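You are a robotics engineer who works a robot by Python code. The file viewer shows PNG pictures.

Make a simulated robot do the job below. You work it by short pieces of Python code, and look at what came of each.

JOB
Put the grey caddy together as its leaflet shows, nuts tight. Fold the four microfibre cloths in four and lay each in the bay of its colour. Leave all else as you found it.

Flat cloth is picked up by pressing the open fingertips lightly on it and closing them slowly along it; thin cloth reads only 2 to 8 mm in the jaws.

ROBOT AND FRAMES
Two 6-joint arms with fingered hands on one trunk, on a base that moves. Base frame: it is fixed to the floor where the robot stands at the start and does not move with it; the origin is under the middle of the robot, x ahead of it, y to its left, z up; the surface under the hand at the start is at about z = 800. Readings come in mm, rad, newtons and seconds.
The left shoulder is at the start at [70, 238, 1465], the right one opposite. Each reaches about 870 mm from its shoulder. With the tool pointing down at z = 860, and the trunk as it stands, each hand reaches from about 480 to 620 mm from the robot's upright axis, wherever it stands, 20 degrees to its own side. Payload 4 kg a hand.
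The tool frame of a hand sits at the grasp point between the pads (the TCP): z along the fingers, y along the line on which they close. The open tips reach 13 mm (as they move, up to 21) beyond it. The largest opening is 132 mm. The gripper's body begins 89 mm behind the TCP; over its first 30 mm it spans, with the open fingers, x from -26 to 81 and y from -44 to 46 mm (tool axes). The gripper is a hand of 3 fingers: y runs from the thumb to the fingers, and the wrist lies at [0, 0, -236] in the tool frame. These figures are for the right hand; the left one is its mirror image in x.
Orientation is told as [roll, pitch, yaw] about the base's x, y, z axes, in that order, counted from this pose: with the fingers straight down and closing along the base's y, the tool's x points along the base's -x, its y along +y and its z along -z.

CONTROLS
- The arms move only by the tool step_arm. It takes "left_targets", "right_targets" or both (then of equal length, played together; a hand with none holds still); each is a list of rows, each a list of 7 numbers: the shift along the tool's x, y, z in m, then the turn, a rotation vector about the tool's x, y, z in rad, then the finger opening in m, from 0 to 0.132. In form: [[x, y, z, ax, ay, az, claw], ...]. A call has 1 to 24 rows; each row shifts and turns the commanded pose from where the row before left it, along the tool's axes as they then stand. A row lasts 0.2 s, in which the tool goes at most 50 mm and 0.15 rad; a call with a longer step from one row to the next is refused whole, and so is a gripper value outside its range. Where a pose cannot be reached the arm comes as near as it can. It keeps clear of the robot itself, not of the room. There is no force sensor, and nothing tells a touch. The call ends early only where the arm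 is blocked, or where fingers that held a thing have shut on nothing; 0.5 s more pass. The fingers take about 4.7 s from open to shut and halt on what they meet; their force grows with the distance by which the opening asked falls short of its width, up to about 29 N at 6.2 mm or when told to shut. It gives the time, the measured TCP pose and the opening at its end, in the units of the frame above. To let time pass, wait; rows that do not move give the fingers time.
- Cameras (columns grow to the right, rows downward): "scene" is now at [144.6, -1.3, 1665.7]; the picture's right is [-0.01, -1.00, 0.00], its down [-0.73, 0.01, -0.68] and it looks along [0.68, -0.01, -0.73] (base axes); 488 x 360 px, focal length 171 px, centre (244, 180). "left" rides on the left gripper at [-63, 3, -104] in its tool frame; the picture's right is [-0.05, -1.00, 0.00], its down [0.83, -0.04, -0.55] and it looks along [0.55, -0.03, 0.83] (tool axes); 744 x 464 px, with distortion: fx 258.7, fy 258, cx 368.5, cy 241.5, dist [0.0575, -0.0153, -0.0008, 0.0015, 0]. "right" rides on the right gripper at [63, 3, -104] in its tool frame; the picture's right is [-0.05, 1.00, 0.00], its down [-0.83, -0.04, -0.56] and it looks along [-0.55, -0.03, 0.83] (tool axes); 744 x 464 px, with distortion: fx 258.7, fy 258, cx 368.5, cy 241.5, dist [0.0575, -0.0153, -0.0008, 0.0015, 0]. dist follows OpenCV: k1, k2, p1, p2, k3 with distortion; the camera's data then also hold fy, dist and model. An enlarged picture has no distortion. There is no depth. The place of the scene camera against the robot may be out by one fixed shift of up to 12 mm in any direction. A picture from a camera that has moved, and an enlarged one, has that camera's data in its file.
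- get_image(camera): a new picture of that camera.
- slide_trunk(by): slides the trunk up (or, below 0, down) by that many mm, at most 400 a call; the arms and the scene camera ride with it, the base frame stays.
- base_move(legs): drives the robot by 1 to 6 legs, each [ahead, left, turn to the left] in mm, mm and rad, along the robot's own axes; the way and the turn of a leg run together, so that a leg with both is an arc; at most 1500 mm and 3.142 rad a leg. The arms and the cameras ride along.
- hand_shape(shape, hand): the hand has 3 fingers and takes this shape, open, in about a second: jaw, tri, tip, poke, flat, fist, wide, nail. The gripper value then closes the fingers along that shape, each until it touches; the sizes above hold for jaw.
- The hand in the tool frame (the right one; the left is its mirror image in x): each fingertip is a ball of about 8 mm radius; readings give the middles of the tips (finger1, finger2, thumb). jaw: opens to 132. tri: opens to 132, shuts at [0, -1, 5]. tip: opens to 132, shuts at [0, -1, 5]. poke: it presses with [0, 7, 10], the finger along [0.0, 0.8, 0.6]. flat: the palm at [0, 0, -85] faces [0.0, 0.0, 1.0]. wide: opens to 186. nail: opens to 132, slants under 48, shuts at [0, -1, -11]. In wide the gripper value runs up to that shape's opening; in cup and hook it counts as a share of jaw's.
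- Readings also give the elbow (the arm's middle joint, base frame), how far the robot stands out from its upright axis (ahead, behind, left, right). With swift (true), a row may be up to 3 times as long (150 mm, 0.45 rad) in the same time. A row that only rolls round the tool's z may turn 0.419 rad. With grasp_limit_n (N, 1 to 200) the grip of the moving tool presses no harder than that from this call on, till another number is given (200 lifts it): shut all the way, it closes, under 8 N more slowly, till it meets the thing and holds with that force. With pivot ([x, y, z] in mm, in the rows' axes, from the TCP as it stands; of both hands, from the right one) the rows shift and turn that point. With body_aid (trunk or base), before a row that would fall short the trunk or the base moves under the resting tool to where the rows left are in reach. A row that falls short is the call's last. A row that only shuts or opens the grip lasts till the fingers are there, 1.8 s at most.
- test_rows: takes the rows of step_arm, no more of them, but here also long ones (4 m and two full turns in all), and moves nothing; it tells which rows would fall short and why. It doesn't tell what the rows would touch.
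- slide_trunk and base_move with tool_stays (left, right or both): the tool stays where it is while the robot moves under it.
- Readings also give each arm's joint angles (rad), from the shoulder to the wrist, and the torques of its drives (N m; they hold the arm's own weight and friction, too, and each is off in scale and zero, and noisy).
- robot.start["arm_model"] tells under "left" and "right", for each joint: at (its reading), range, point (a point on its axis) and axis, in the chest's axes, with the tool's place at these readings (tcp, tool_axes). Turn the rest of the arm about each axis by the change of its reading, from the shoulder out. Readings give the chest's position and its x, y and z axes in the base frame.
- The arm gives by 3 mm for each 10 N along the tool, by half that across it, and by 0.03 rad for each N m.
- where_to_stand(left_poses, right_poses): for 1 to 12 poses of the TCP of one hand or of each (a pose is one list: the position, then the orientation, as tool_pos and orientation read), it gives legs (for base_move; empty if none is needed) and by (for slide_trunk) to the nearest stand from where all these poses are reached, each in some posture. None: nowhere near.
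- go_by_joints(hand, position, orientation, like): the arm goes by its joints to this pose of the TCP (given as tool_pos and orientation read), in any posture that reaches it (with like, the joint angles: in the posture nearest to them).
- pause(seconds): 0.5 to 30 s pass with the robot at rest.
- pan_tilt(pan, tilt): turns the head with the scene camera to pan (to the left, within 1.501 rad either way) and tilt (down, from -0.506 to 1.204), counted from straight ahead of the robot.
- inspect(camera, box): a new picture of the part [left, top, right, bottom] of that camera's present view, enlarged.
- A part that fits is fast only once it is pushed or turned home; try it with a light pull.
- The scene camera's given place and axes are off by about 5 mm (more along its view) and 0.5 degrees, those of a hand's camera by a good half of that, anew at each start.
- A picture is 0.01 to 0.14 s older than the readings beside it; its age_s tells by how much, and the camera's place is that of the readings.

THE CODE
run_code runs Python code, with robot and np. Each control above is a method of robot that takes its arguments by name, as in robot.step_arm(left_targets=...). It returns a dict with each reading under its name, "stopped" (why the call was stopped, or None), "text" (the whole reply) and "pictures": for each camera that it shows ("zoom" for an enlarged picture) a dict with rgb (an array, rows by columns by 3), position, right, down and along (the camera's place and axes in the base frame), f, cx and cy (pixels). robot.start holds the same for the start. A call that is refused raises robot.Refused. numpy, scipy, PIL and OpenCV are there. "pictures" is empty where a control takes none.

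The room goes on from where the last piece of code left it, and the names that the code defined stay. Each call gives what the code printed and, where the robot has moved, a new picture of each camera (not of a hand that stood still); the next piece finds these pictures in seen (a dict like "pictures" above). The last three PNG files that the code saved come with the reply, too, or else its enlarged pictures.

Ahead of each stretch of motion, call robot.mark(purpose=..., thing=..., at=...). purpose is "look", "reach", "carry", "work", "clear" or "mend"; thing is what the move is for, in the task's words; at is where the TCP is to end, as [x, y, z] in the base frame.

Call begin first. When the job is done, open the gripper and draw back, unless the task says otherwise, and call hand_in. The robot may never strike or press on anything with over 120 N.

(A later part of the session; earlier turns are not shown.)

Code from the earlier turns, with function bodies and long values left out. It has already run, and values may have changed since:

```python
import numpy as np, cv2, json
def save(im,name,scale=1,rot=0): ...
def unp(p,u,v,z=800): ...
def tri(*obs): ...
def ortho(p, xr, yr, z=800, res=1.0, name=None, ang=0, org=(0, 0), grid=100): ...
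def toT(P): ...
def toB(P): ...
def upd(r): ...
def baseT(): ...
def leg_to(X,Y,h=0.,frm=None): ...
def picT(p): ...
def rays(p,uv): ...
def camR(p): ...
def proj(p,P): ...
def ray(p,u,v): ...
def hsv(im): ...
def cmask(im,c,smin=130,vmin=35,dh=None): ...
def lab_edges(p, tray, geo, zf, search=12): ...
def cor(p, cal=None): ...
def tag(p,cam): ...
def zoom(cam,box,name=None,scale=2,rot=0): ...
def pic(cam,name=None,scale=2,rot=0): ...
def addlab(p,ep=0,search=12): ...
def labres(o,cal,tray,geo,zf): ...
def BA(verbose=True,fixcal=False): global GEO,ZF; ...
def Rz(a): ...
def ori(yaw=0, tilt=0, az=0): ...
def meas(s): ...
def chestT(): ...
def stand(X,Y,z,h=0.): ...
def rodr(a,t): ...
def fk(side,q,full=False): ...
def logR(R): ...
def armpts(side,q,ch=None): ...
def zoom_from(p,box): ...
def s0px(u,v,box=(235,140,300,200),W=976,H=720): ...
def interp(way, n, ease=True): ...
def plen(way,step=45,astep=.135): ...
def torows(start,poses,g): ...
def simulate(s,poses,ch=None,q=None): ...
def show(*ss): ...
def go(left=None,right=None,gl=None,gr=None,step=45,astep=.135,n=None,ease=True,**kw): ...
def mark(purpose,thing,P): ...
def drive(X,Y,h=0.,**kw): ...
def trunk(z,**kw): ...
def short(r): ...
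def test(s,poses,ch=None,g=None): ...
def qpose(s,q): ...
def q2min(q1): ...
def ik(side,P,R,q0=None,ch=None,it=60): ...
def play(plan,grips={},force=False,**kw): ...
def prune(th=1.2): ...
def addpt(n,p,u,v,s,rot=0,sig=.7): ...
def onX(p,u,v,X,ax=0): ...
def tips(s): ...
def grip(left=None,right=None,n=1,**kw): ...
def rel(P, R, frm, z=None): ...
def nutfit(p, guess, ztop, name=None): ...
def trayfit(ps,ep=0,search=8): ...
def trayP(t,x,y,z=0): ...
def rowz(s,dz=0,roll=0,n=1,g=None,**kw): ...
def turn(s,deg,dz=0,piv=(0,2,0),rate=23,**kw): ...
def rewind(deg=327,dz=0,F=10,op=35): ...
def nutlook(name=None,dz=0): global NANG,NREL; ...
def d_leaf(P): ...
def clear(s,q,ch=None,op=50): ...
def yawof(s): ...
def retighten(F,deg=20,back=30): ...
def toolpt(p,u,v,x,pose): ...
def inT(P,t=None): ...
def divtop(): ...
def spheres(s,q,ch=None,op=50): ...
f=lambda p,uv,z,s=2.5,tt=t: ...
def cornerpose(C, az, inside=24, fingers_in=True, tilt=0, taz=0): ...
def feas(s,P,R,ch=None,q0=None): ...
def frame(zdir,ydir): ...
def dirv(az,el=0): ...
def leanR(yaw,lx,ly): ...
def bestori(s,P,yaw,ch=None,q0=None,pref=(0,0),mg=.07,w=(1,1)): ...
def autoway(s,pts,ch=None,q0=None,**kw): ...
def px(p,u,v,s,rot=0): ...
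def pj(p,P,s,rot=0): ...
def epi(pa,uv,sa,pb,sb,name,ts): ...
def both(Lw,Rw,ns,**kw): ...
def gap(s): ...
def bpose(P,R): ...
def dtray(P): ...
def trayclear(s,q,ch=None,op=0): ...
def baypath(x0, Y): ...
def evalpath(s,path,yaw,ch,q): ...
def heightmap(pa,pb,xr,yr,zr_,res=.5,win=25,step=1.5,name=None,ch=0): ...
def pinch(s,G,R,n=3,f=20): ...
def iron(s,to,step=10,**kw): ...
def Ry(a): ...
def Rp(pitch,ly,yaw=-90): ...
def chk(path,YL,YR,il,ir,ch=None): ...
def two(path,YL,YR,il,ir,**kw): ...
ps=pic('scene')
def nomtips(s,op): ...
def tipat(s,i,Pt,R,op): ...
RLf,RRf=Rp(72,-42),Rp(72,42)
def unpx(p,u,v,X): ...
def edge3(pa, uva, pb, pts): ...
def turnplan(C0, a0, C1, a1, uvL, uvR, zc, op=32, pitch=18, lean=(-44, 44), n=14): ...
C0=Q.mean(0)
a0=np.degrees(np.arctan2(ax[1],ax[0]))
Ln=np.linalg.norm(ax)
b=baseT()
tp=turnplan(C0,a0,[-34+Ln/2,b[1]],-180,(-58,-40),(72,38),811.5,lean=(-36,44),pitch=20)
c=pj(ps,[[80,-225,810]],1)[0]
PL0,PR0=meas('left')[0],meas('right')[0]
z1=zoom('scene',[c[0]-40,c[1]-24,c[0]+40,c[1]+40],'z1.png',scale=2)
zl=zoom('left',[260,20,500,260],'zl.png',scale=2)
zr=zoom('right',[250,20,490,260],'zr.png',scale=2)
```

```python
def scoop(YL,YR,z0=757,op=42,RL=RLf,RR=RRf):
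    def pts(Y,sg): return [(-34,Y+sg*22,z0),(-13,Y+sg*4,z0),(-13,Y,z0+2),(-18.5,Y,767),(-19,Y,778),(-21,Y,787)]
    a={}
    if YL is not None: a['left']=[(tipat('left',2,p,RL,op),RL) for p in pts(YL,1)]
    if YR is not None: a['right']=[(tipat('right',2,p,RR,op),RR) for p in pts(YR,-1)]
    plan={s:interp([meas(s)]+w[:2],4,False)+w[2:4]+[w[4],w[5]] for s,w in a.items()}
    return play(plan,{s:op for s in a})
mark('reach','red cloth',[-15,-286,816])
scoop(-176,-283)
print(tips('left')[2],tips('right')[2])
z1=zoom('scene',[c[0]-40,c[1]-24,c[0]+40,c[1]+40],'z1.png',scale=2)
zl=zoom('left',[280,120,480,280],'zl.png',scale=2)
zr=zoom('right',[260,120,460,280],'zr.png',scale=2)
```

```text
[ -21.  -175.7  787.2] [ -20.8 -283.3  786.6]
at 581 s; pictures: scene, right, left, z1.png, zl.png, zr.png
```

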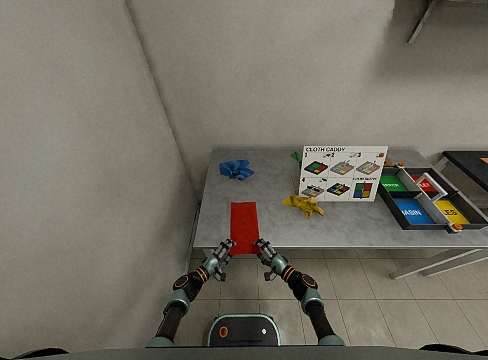

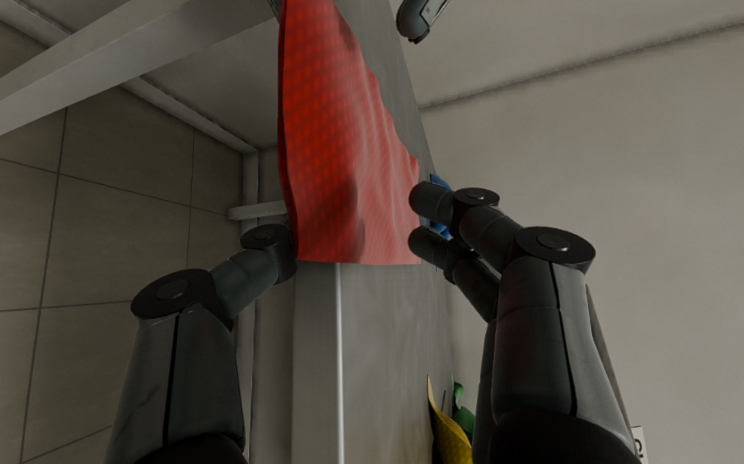

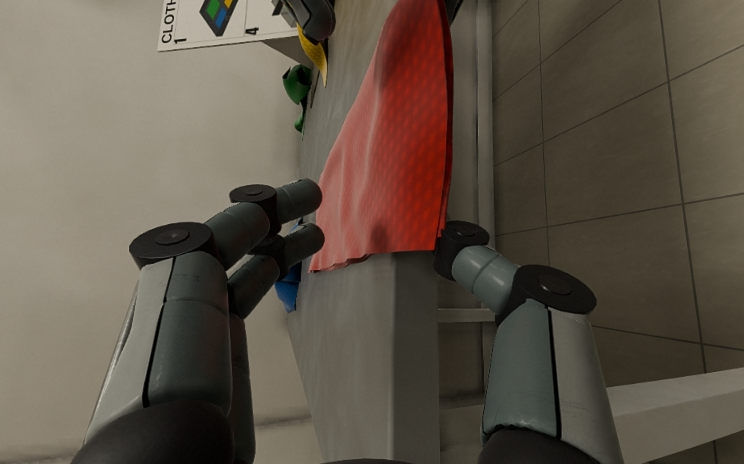

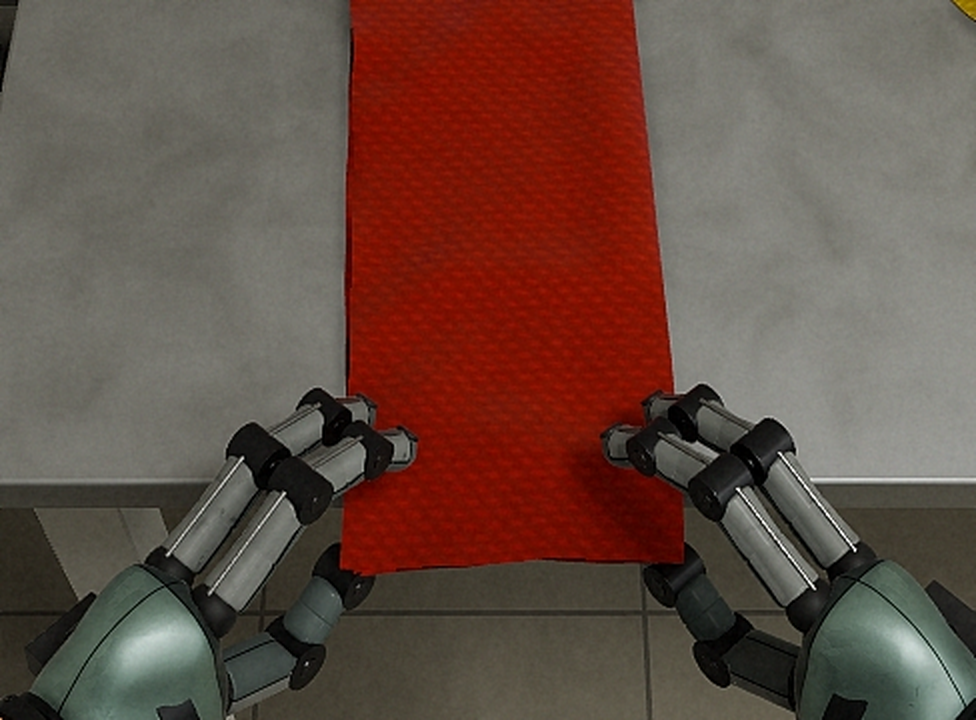

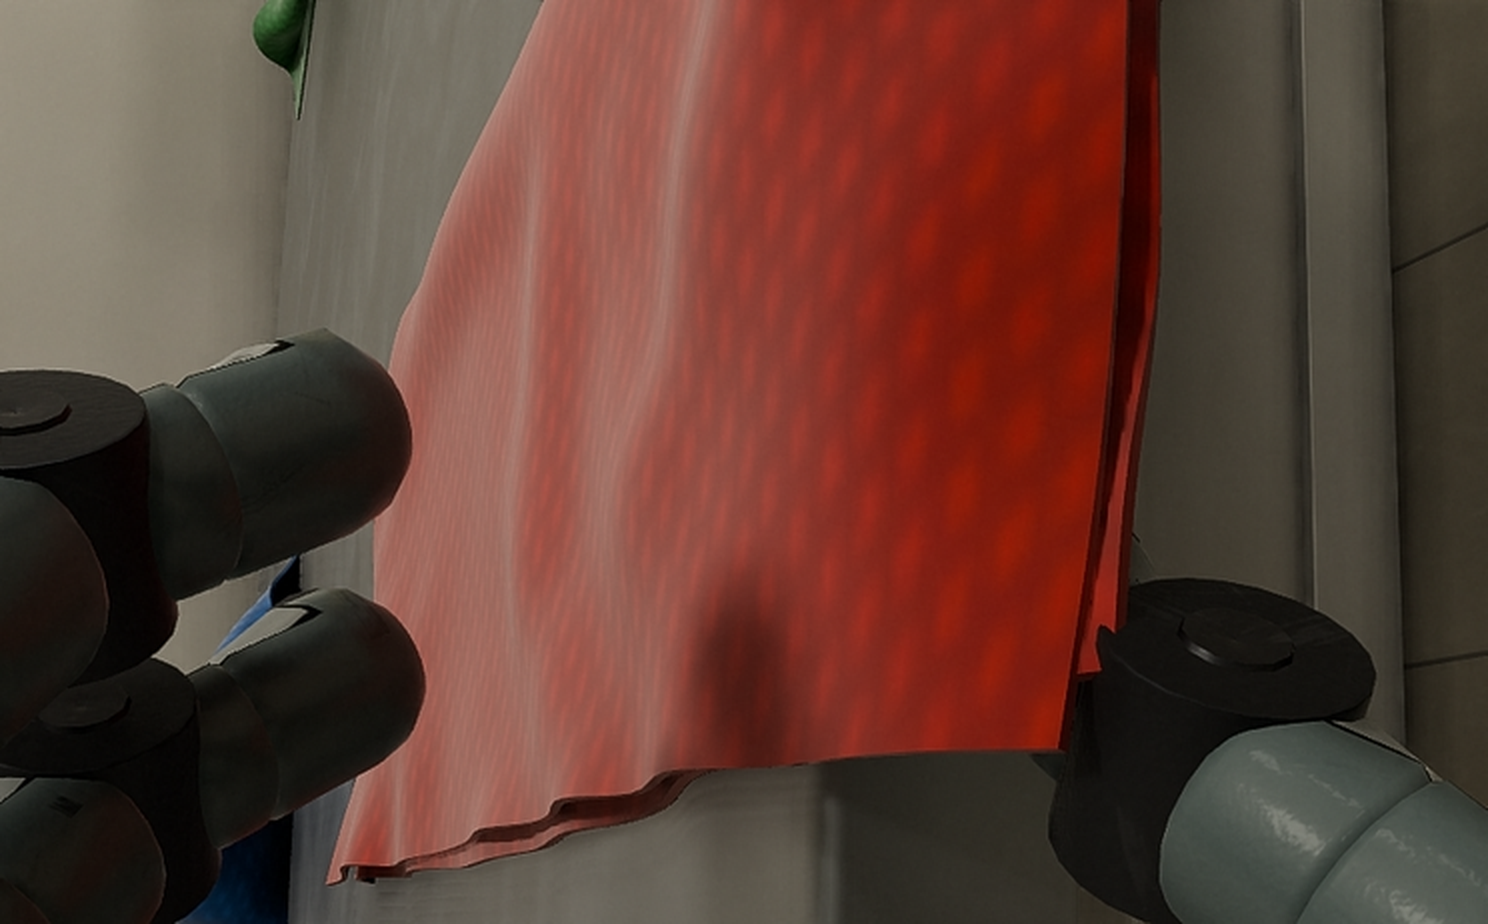

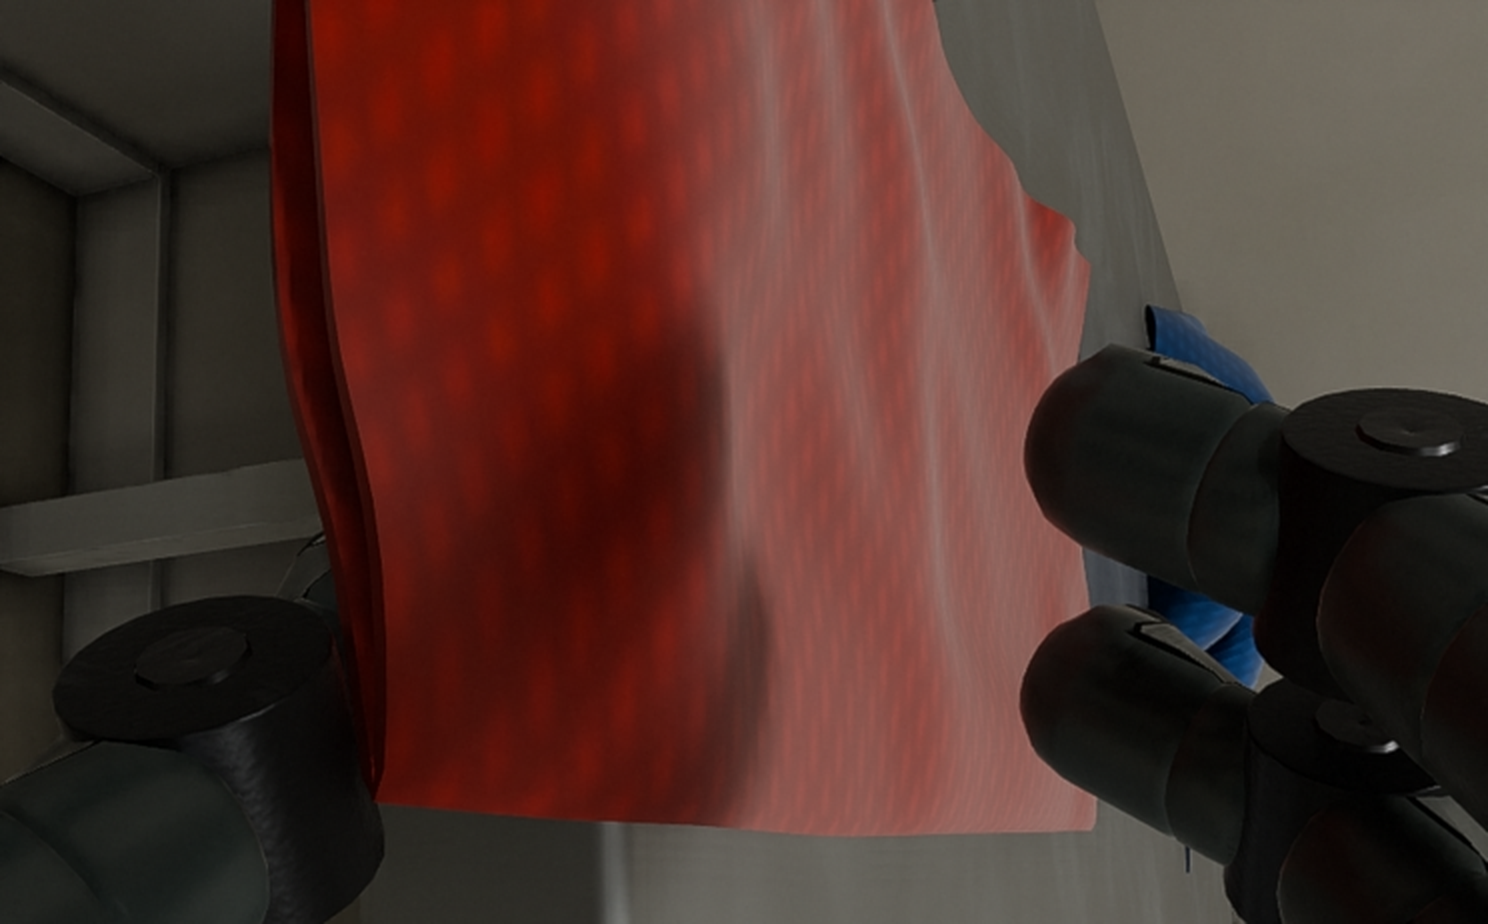

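```python
def closeon(sides,back=-8,f=20):
    a={s:[(meas(s)[0]+[back,0,-6],meas(s)[1])] for s in sides}
    go(**a,n=6,**{('gl' if s=='left' else 'gr'):np.linspace(36,12,6) for s in sides},ease=False)
    grip(**{s:0 for s in sides},grasp_limit_n=f);print({s:gap(s).tolist() for s in sides})
closeon(['left','right'],-7,15);show()
path=[(-22,812,72),(-10,880,58),(0,1000,35),(-10,1075,20),(-50,1060,15),(-55,1000,15),(0,985,15),(70,965,20),(105,935,28),(60,885,45),(20,845,55),(-20,815,68)]
for l in(42,48):chk(path,-172,-287,-l,l)
zl=zoom('left',[280,120,480,280],'zl.png',scale=2)
zr=zoom('right',[260,120,460,280],'zr.png',scale=2)
```

```text
{'left': [21.6, 20.1, 17.0], 'right': [18.8, 18.1, 13.9]}
left [ -21.6 -173.4  810.7] rpy [  76.2  -11.7 -130.4] grip 0.0 q [-0.25, -0.06, 1.16, 1.88, -0.77, -2.08]
right [ -21.1 -285.7  811. ] rpy [ 76.4  11.9 -49.4] grip 0.0 q [-0.25, -0.04, 1.16, 1.9, -0.78, -2.07]
left [0.11, 0.08, 0.02, -0.01, -0.04, 0.01, 0.05, 0.08, 0.09, 0.09, 0.09, 0.1]
right [0.13, 0.12, 0.08, 0.07, 0.05, 0.07, 0.1, 0.12, 0.12, 0.12, 0.12, 0.13]
left [0.14, 0.14, 0.12, 0.1, 0.1, 0.11, 0.12, 0.13, 0.14, 0.14, 0.14, 0.14]
right [0.17, 0.17, 0.17, 0.17, 0.17, 0.17, 0.17, 0.17, 0.17, 0.17, 0.17, 0.17]
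at 585 s; pictures: scene, right, left, zl.png, zr.png
```

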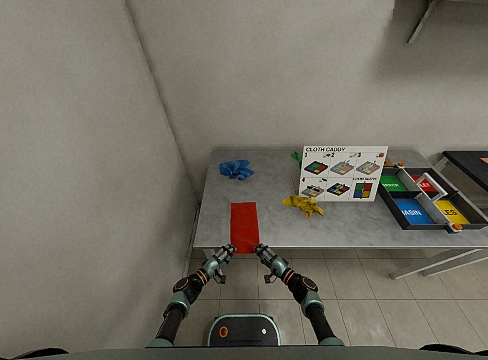

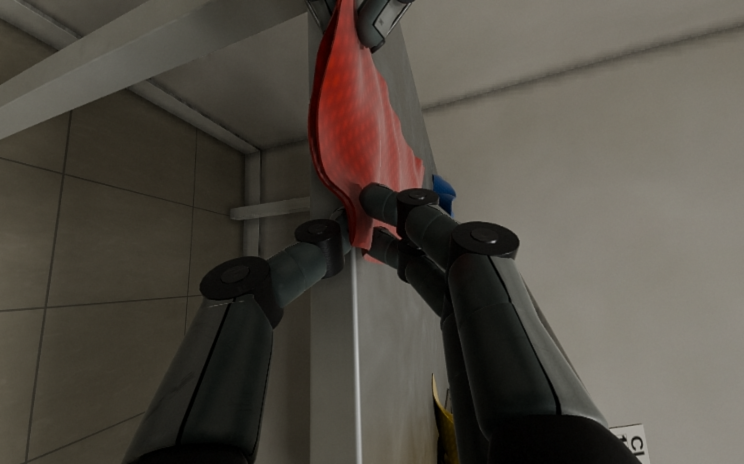

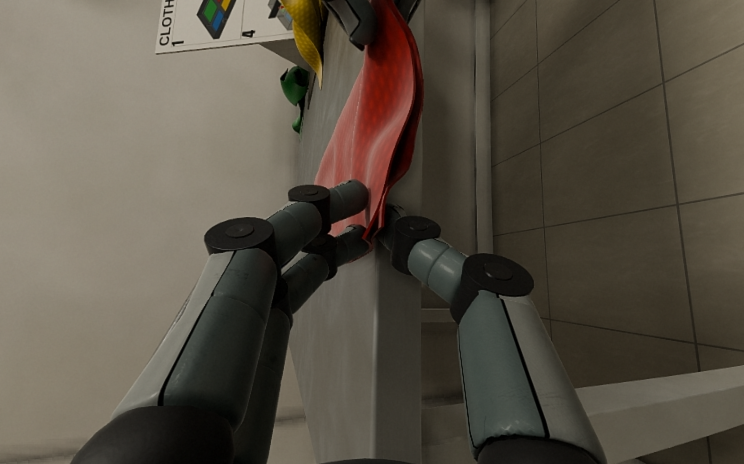

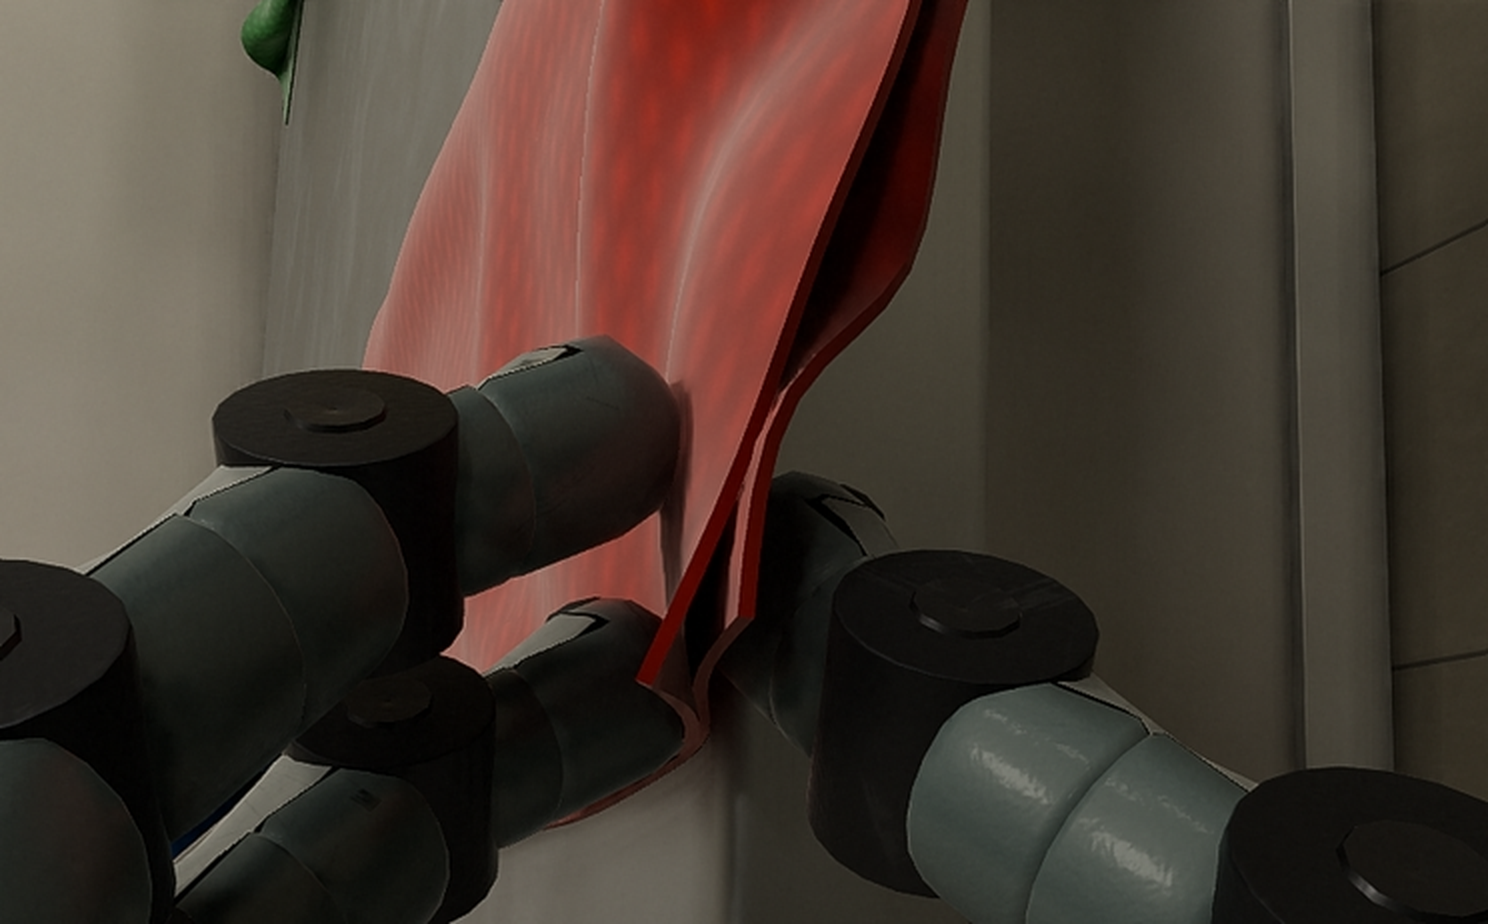

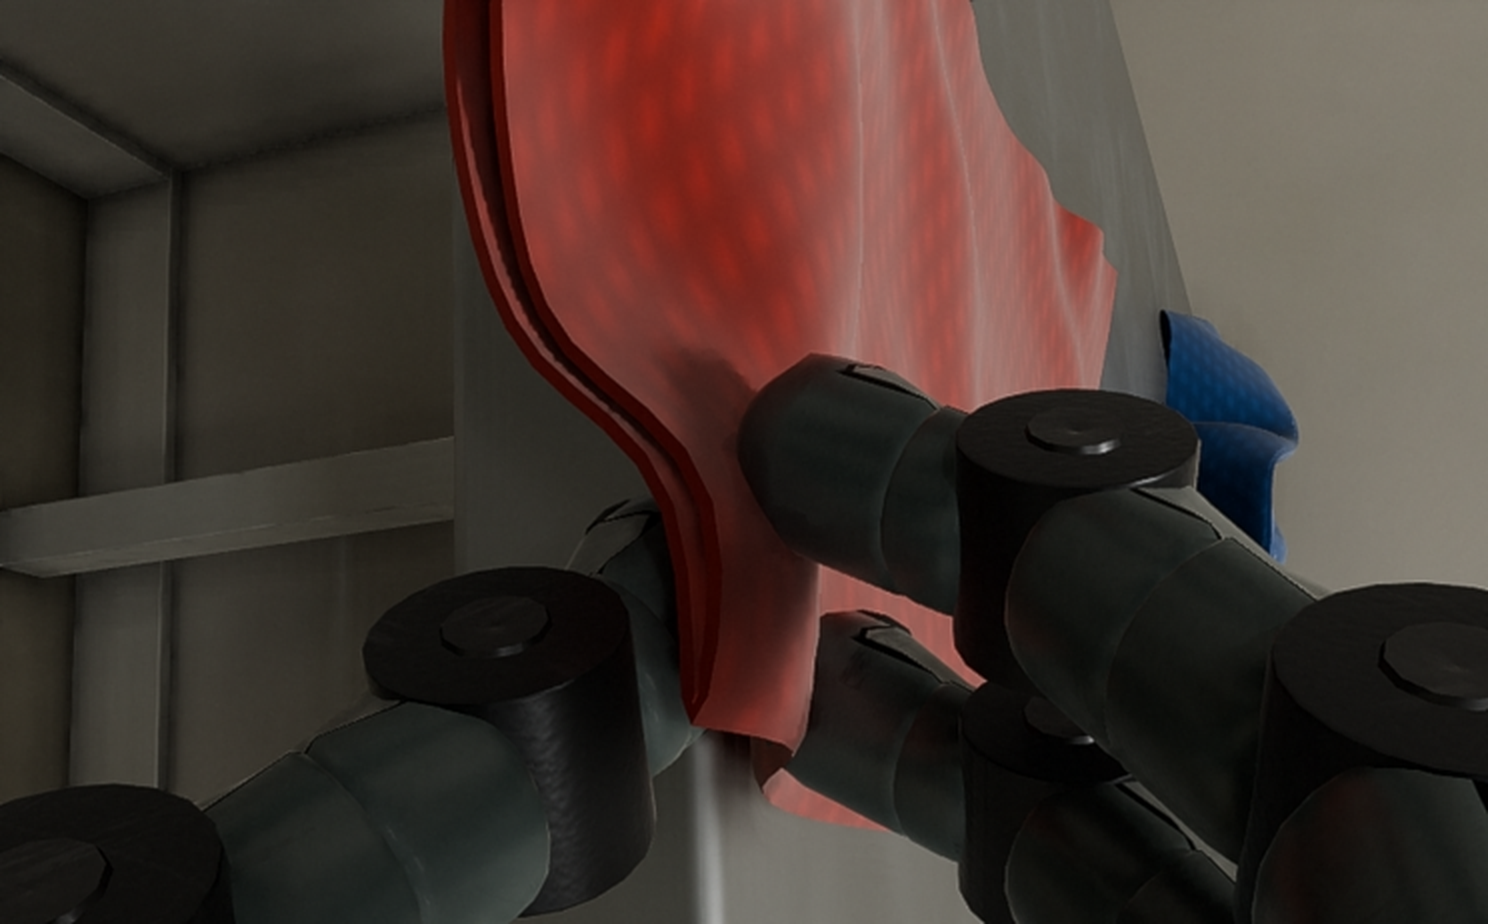

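```python
mark('work','red cloth',[-50,-287,1050])
grip(left=0,right=0,grasp_limit_n=20)
two([(-22,880,58),(-20,990,35),(-35,1055,20),(-50,1050,15)],-172,-287,-47,47,step=30)
print(gap('left'),gap('right'))
z1=zoom('scene',[195,185,295,285],'z1.png',scale=2)
pr=pic('right','r.png');pl=pic('left','l.png')
```

```text
[21.6 18.6 16.1] [18.4 16.3 12.4]
at 590 s; pictures: scene, right, left, z1.png, r.png, l.png
```

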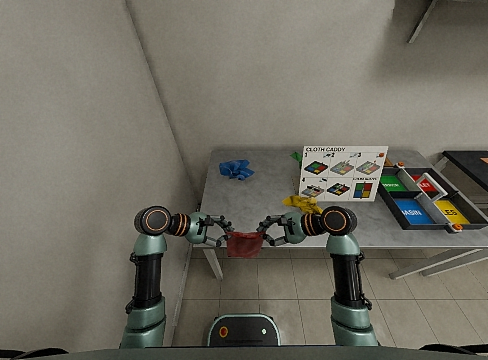

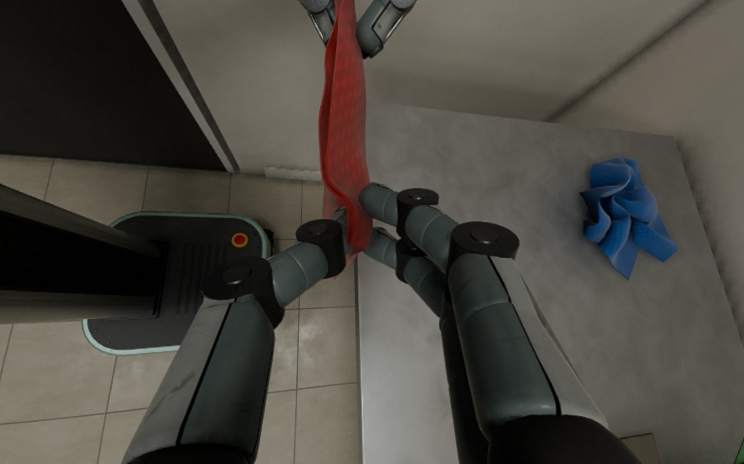

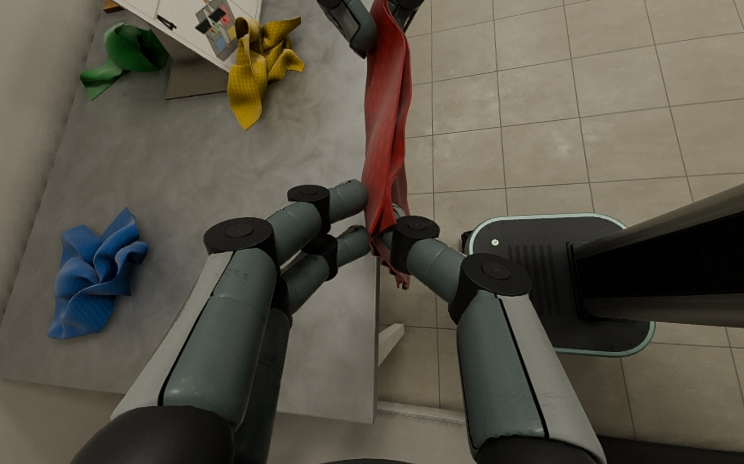

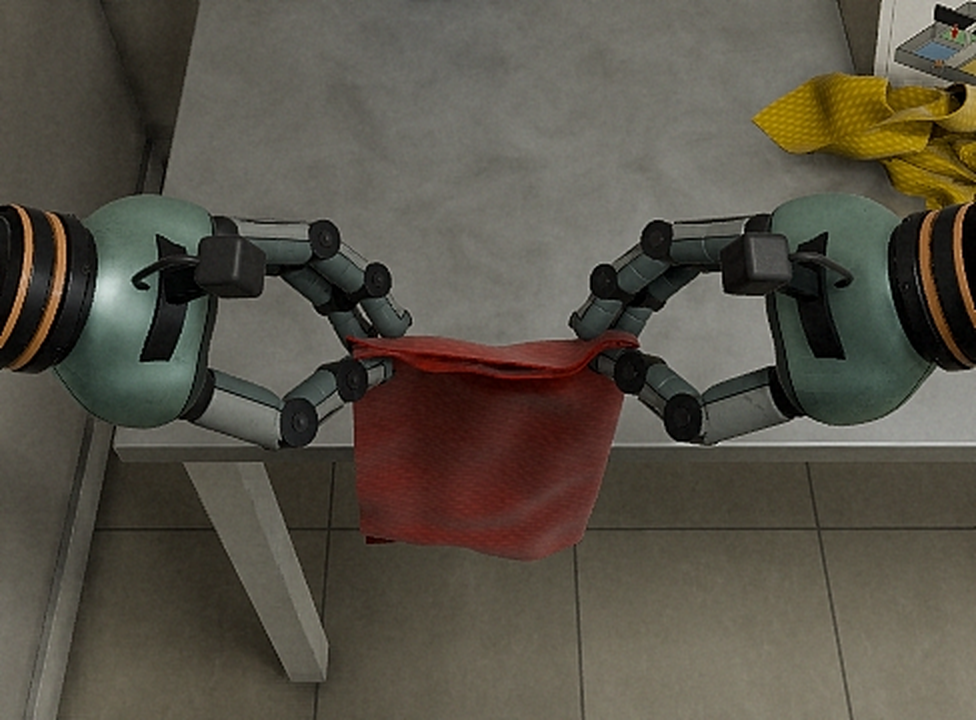

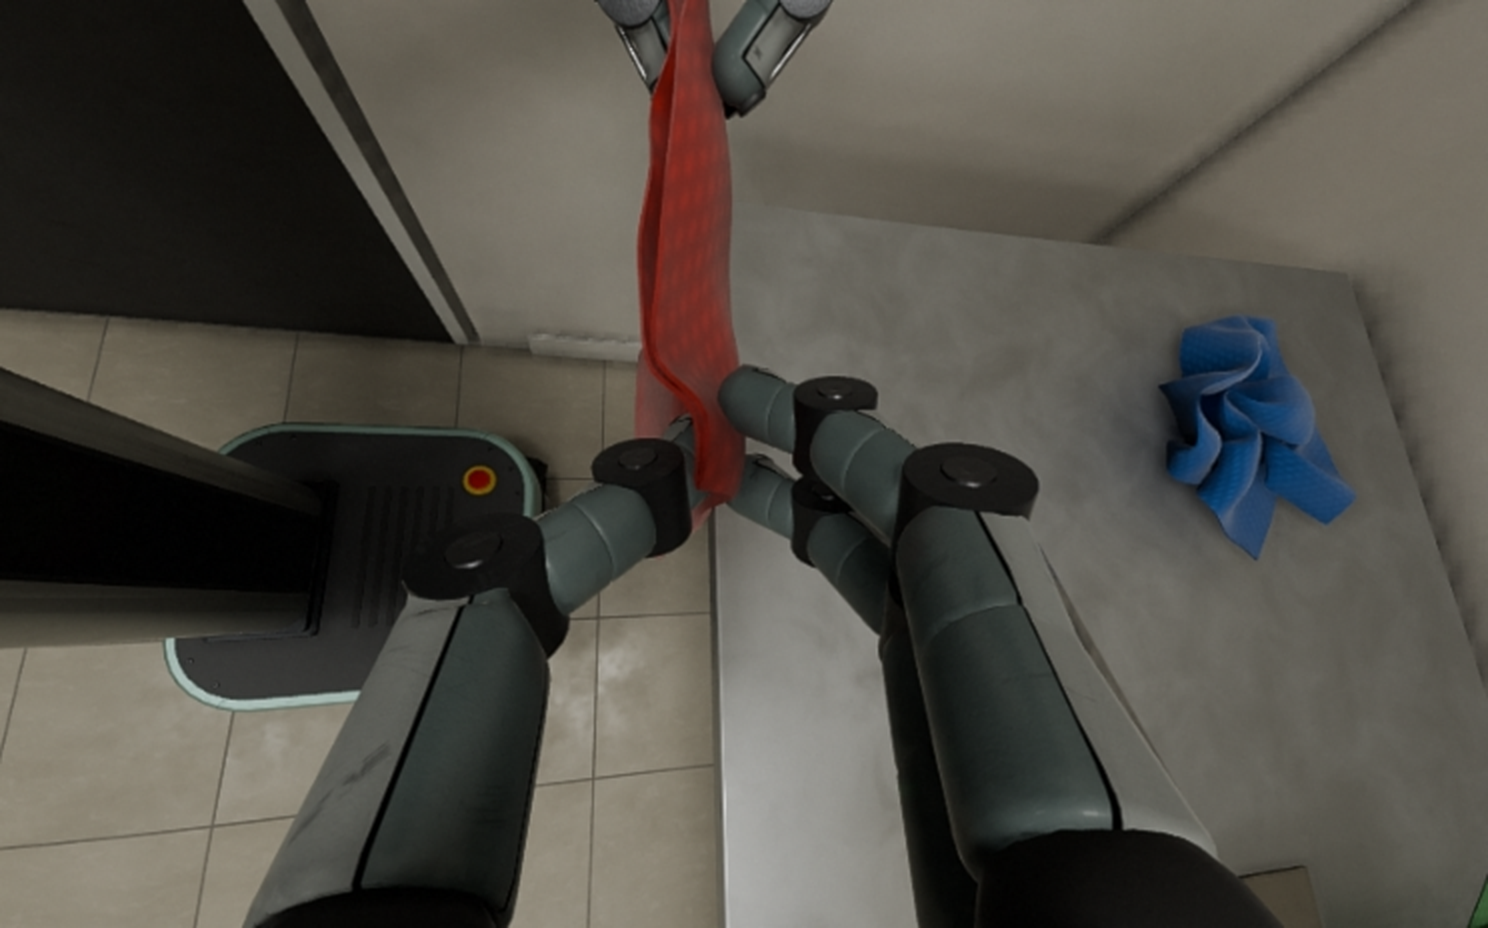

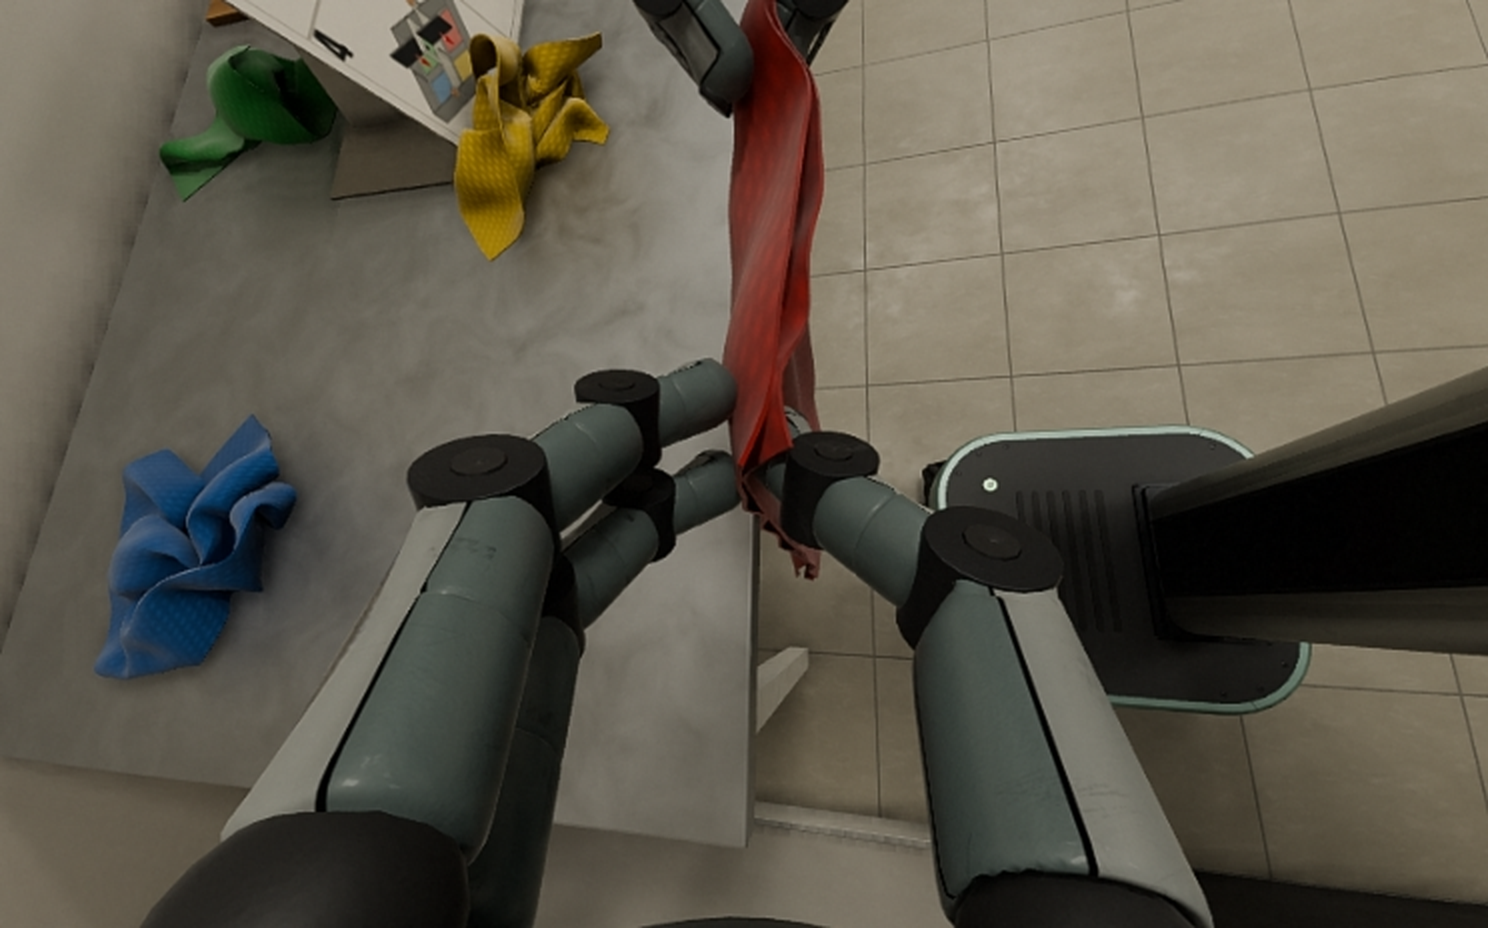

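```python
mark('work','red cloth',[108,-287,935])
two([(-52,1000,15),(0,980,15),(60,960,20),(108,935,28)],-172,-287,-47,47,step=26)
z1=zoom('scene',[c[0]-40,c[1]-34,c[0]+40,c[1]+30],'z1.png',scale=2)
pr=pic('right','r.png');pl=pic('left','l.png')
```

```text
at 593 s; pictures: scene, right, left, z1.png, r.png, l.png
```

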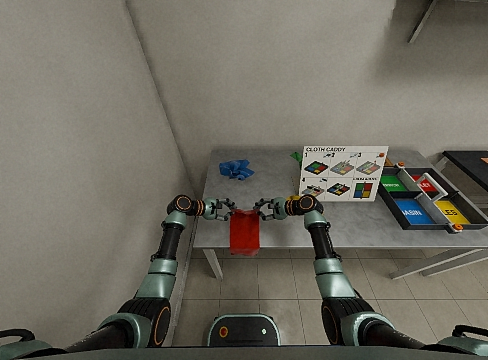

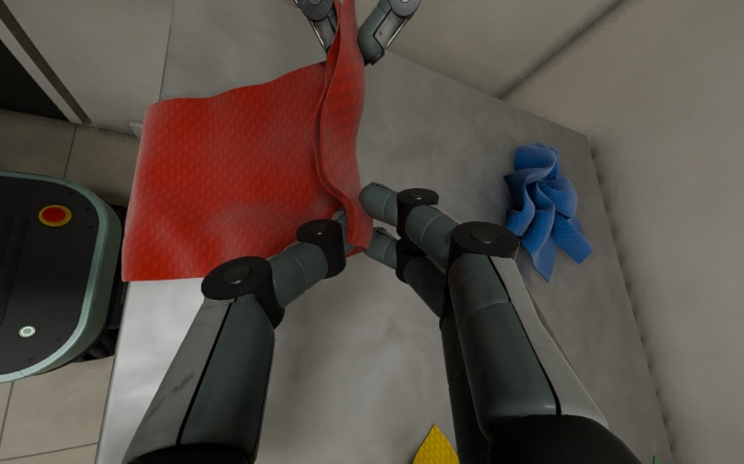

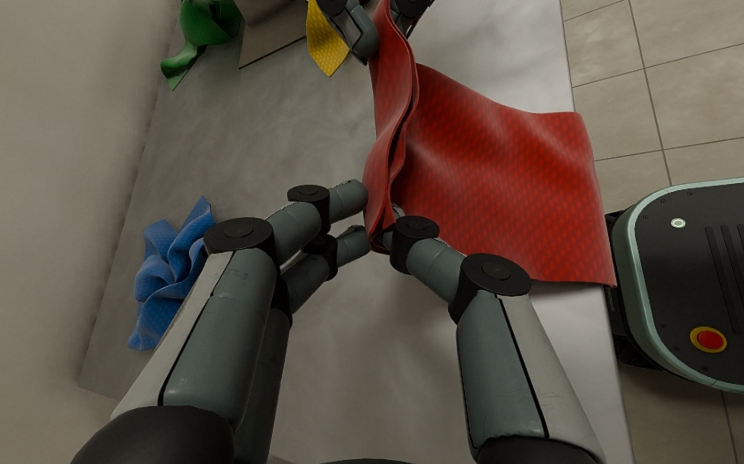

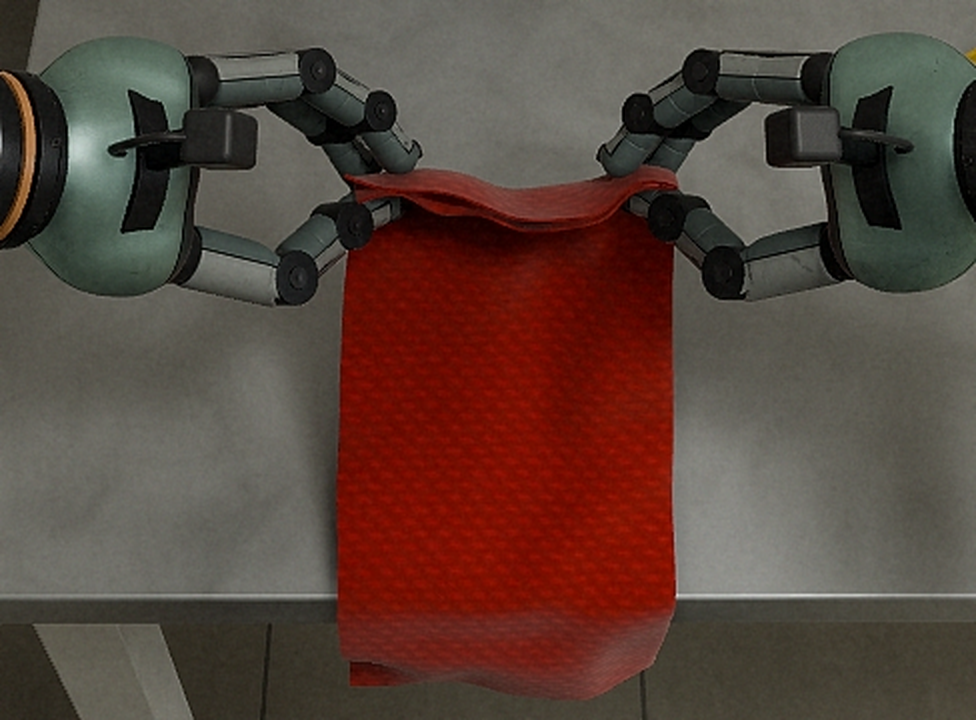

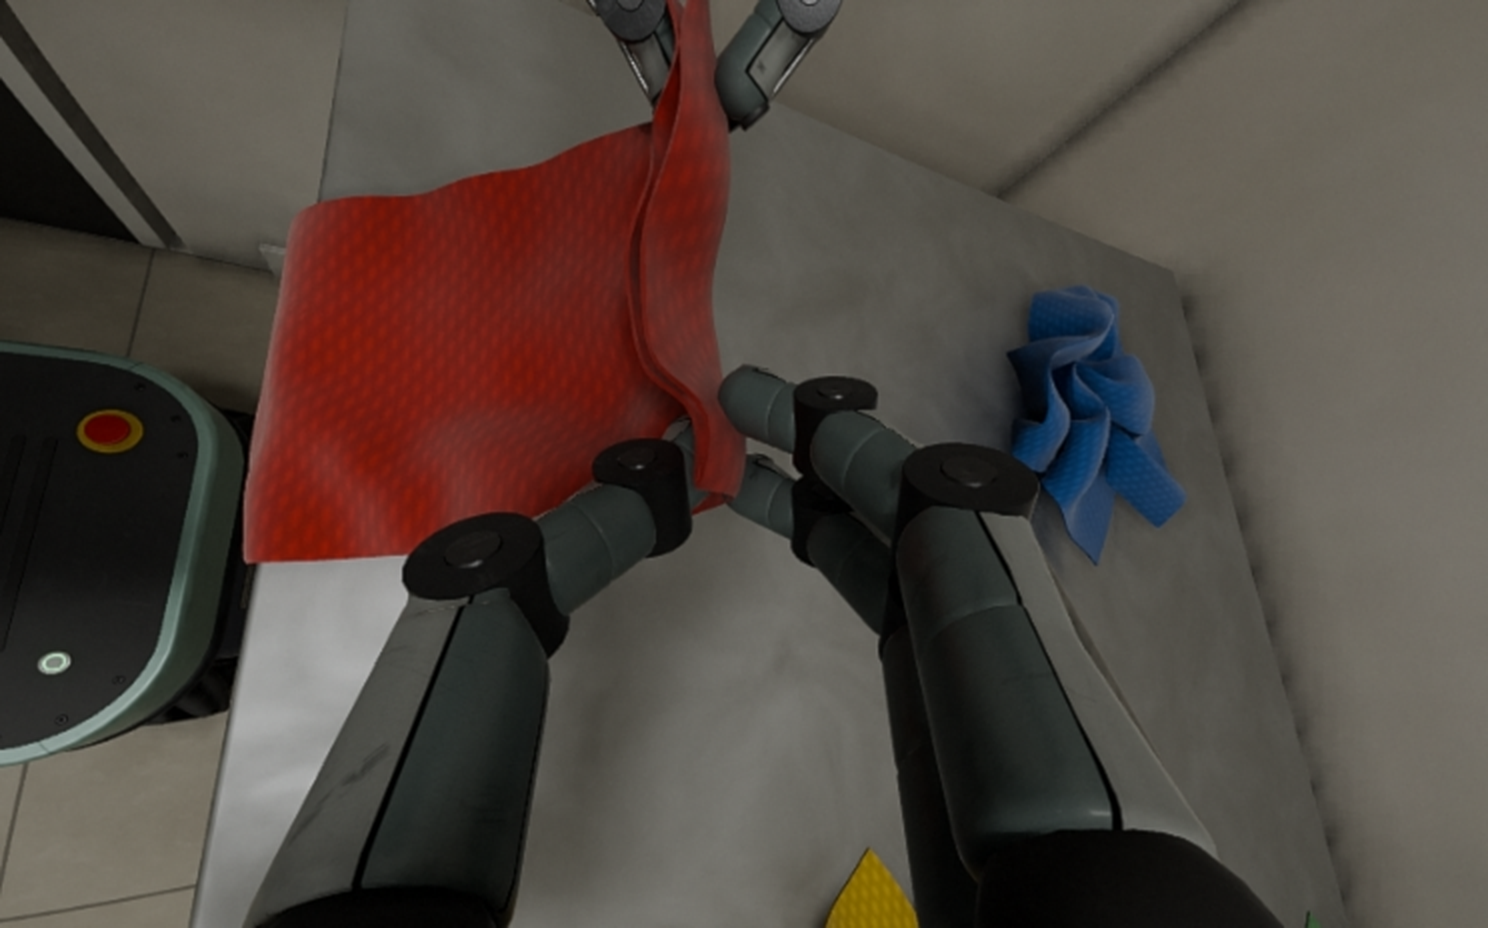

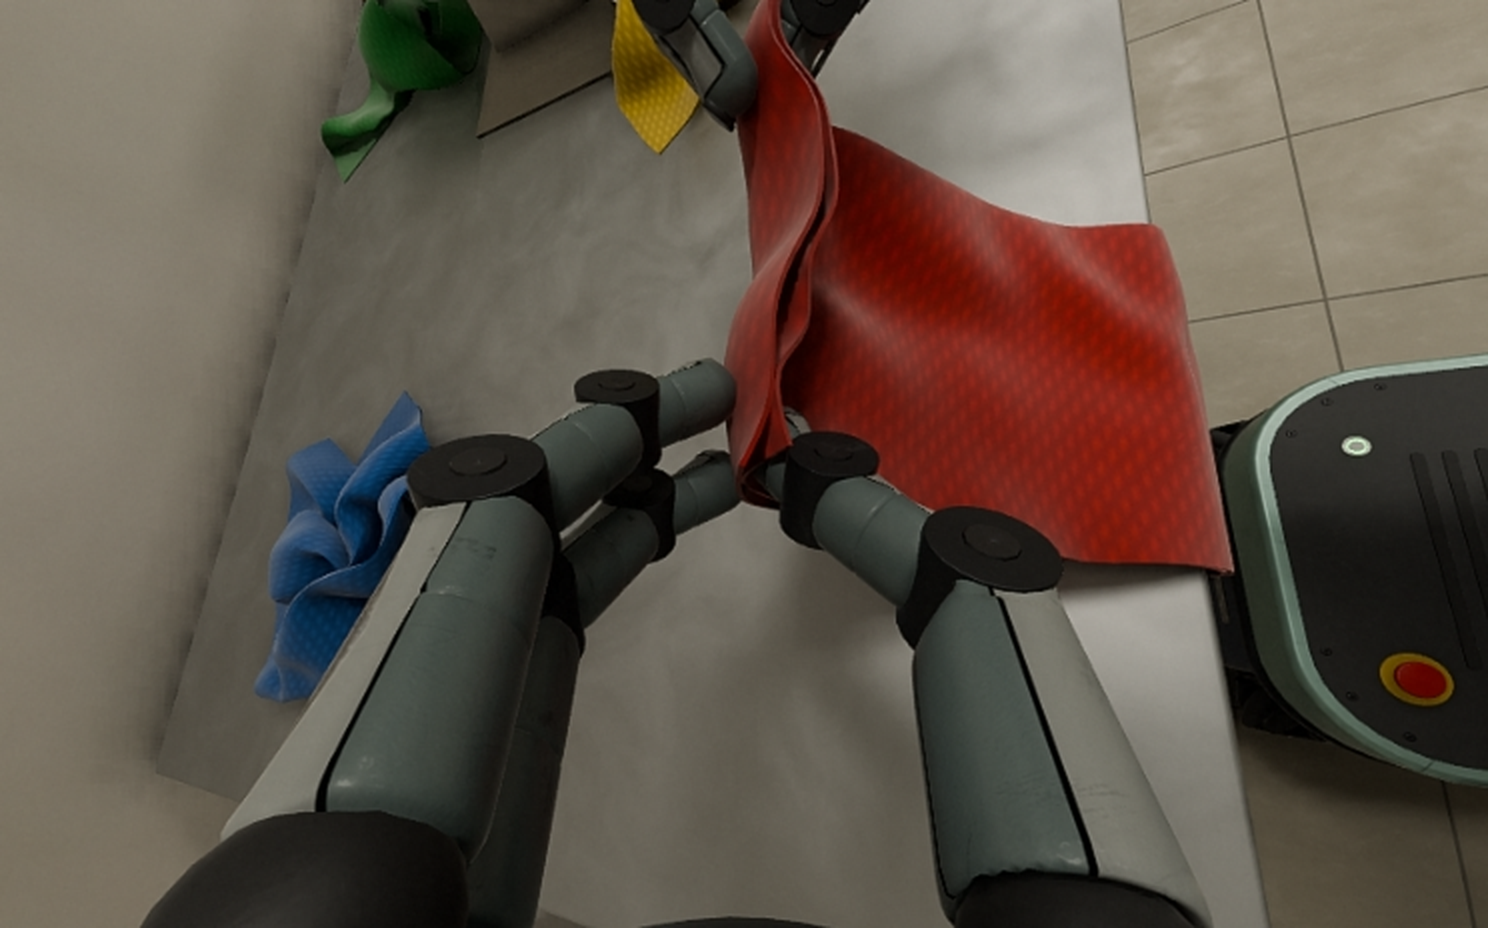

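```python
mark('work','red cloth',[170,-287,912])
two([(140,925,31),(170,912,34)],-172,-287,-47,47,step=22)
z1=zoom('scene',[c[0]-40,c[1]-34,c[0]+40,c[1]+30],'z1.png',scale=2)
pr=pic('right','r.png');pl=pic('left','l.png')
```

```text
at 594 s; pictures: scene, right, left, z1.png, r.png, l.png
```

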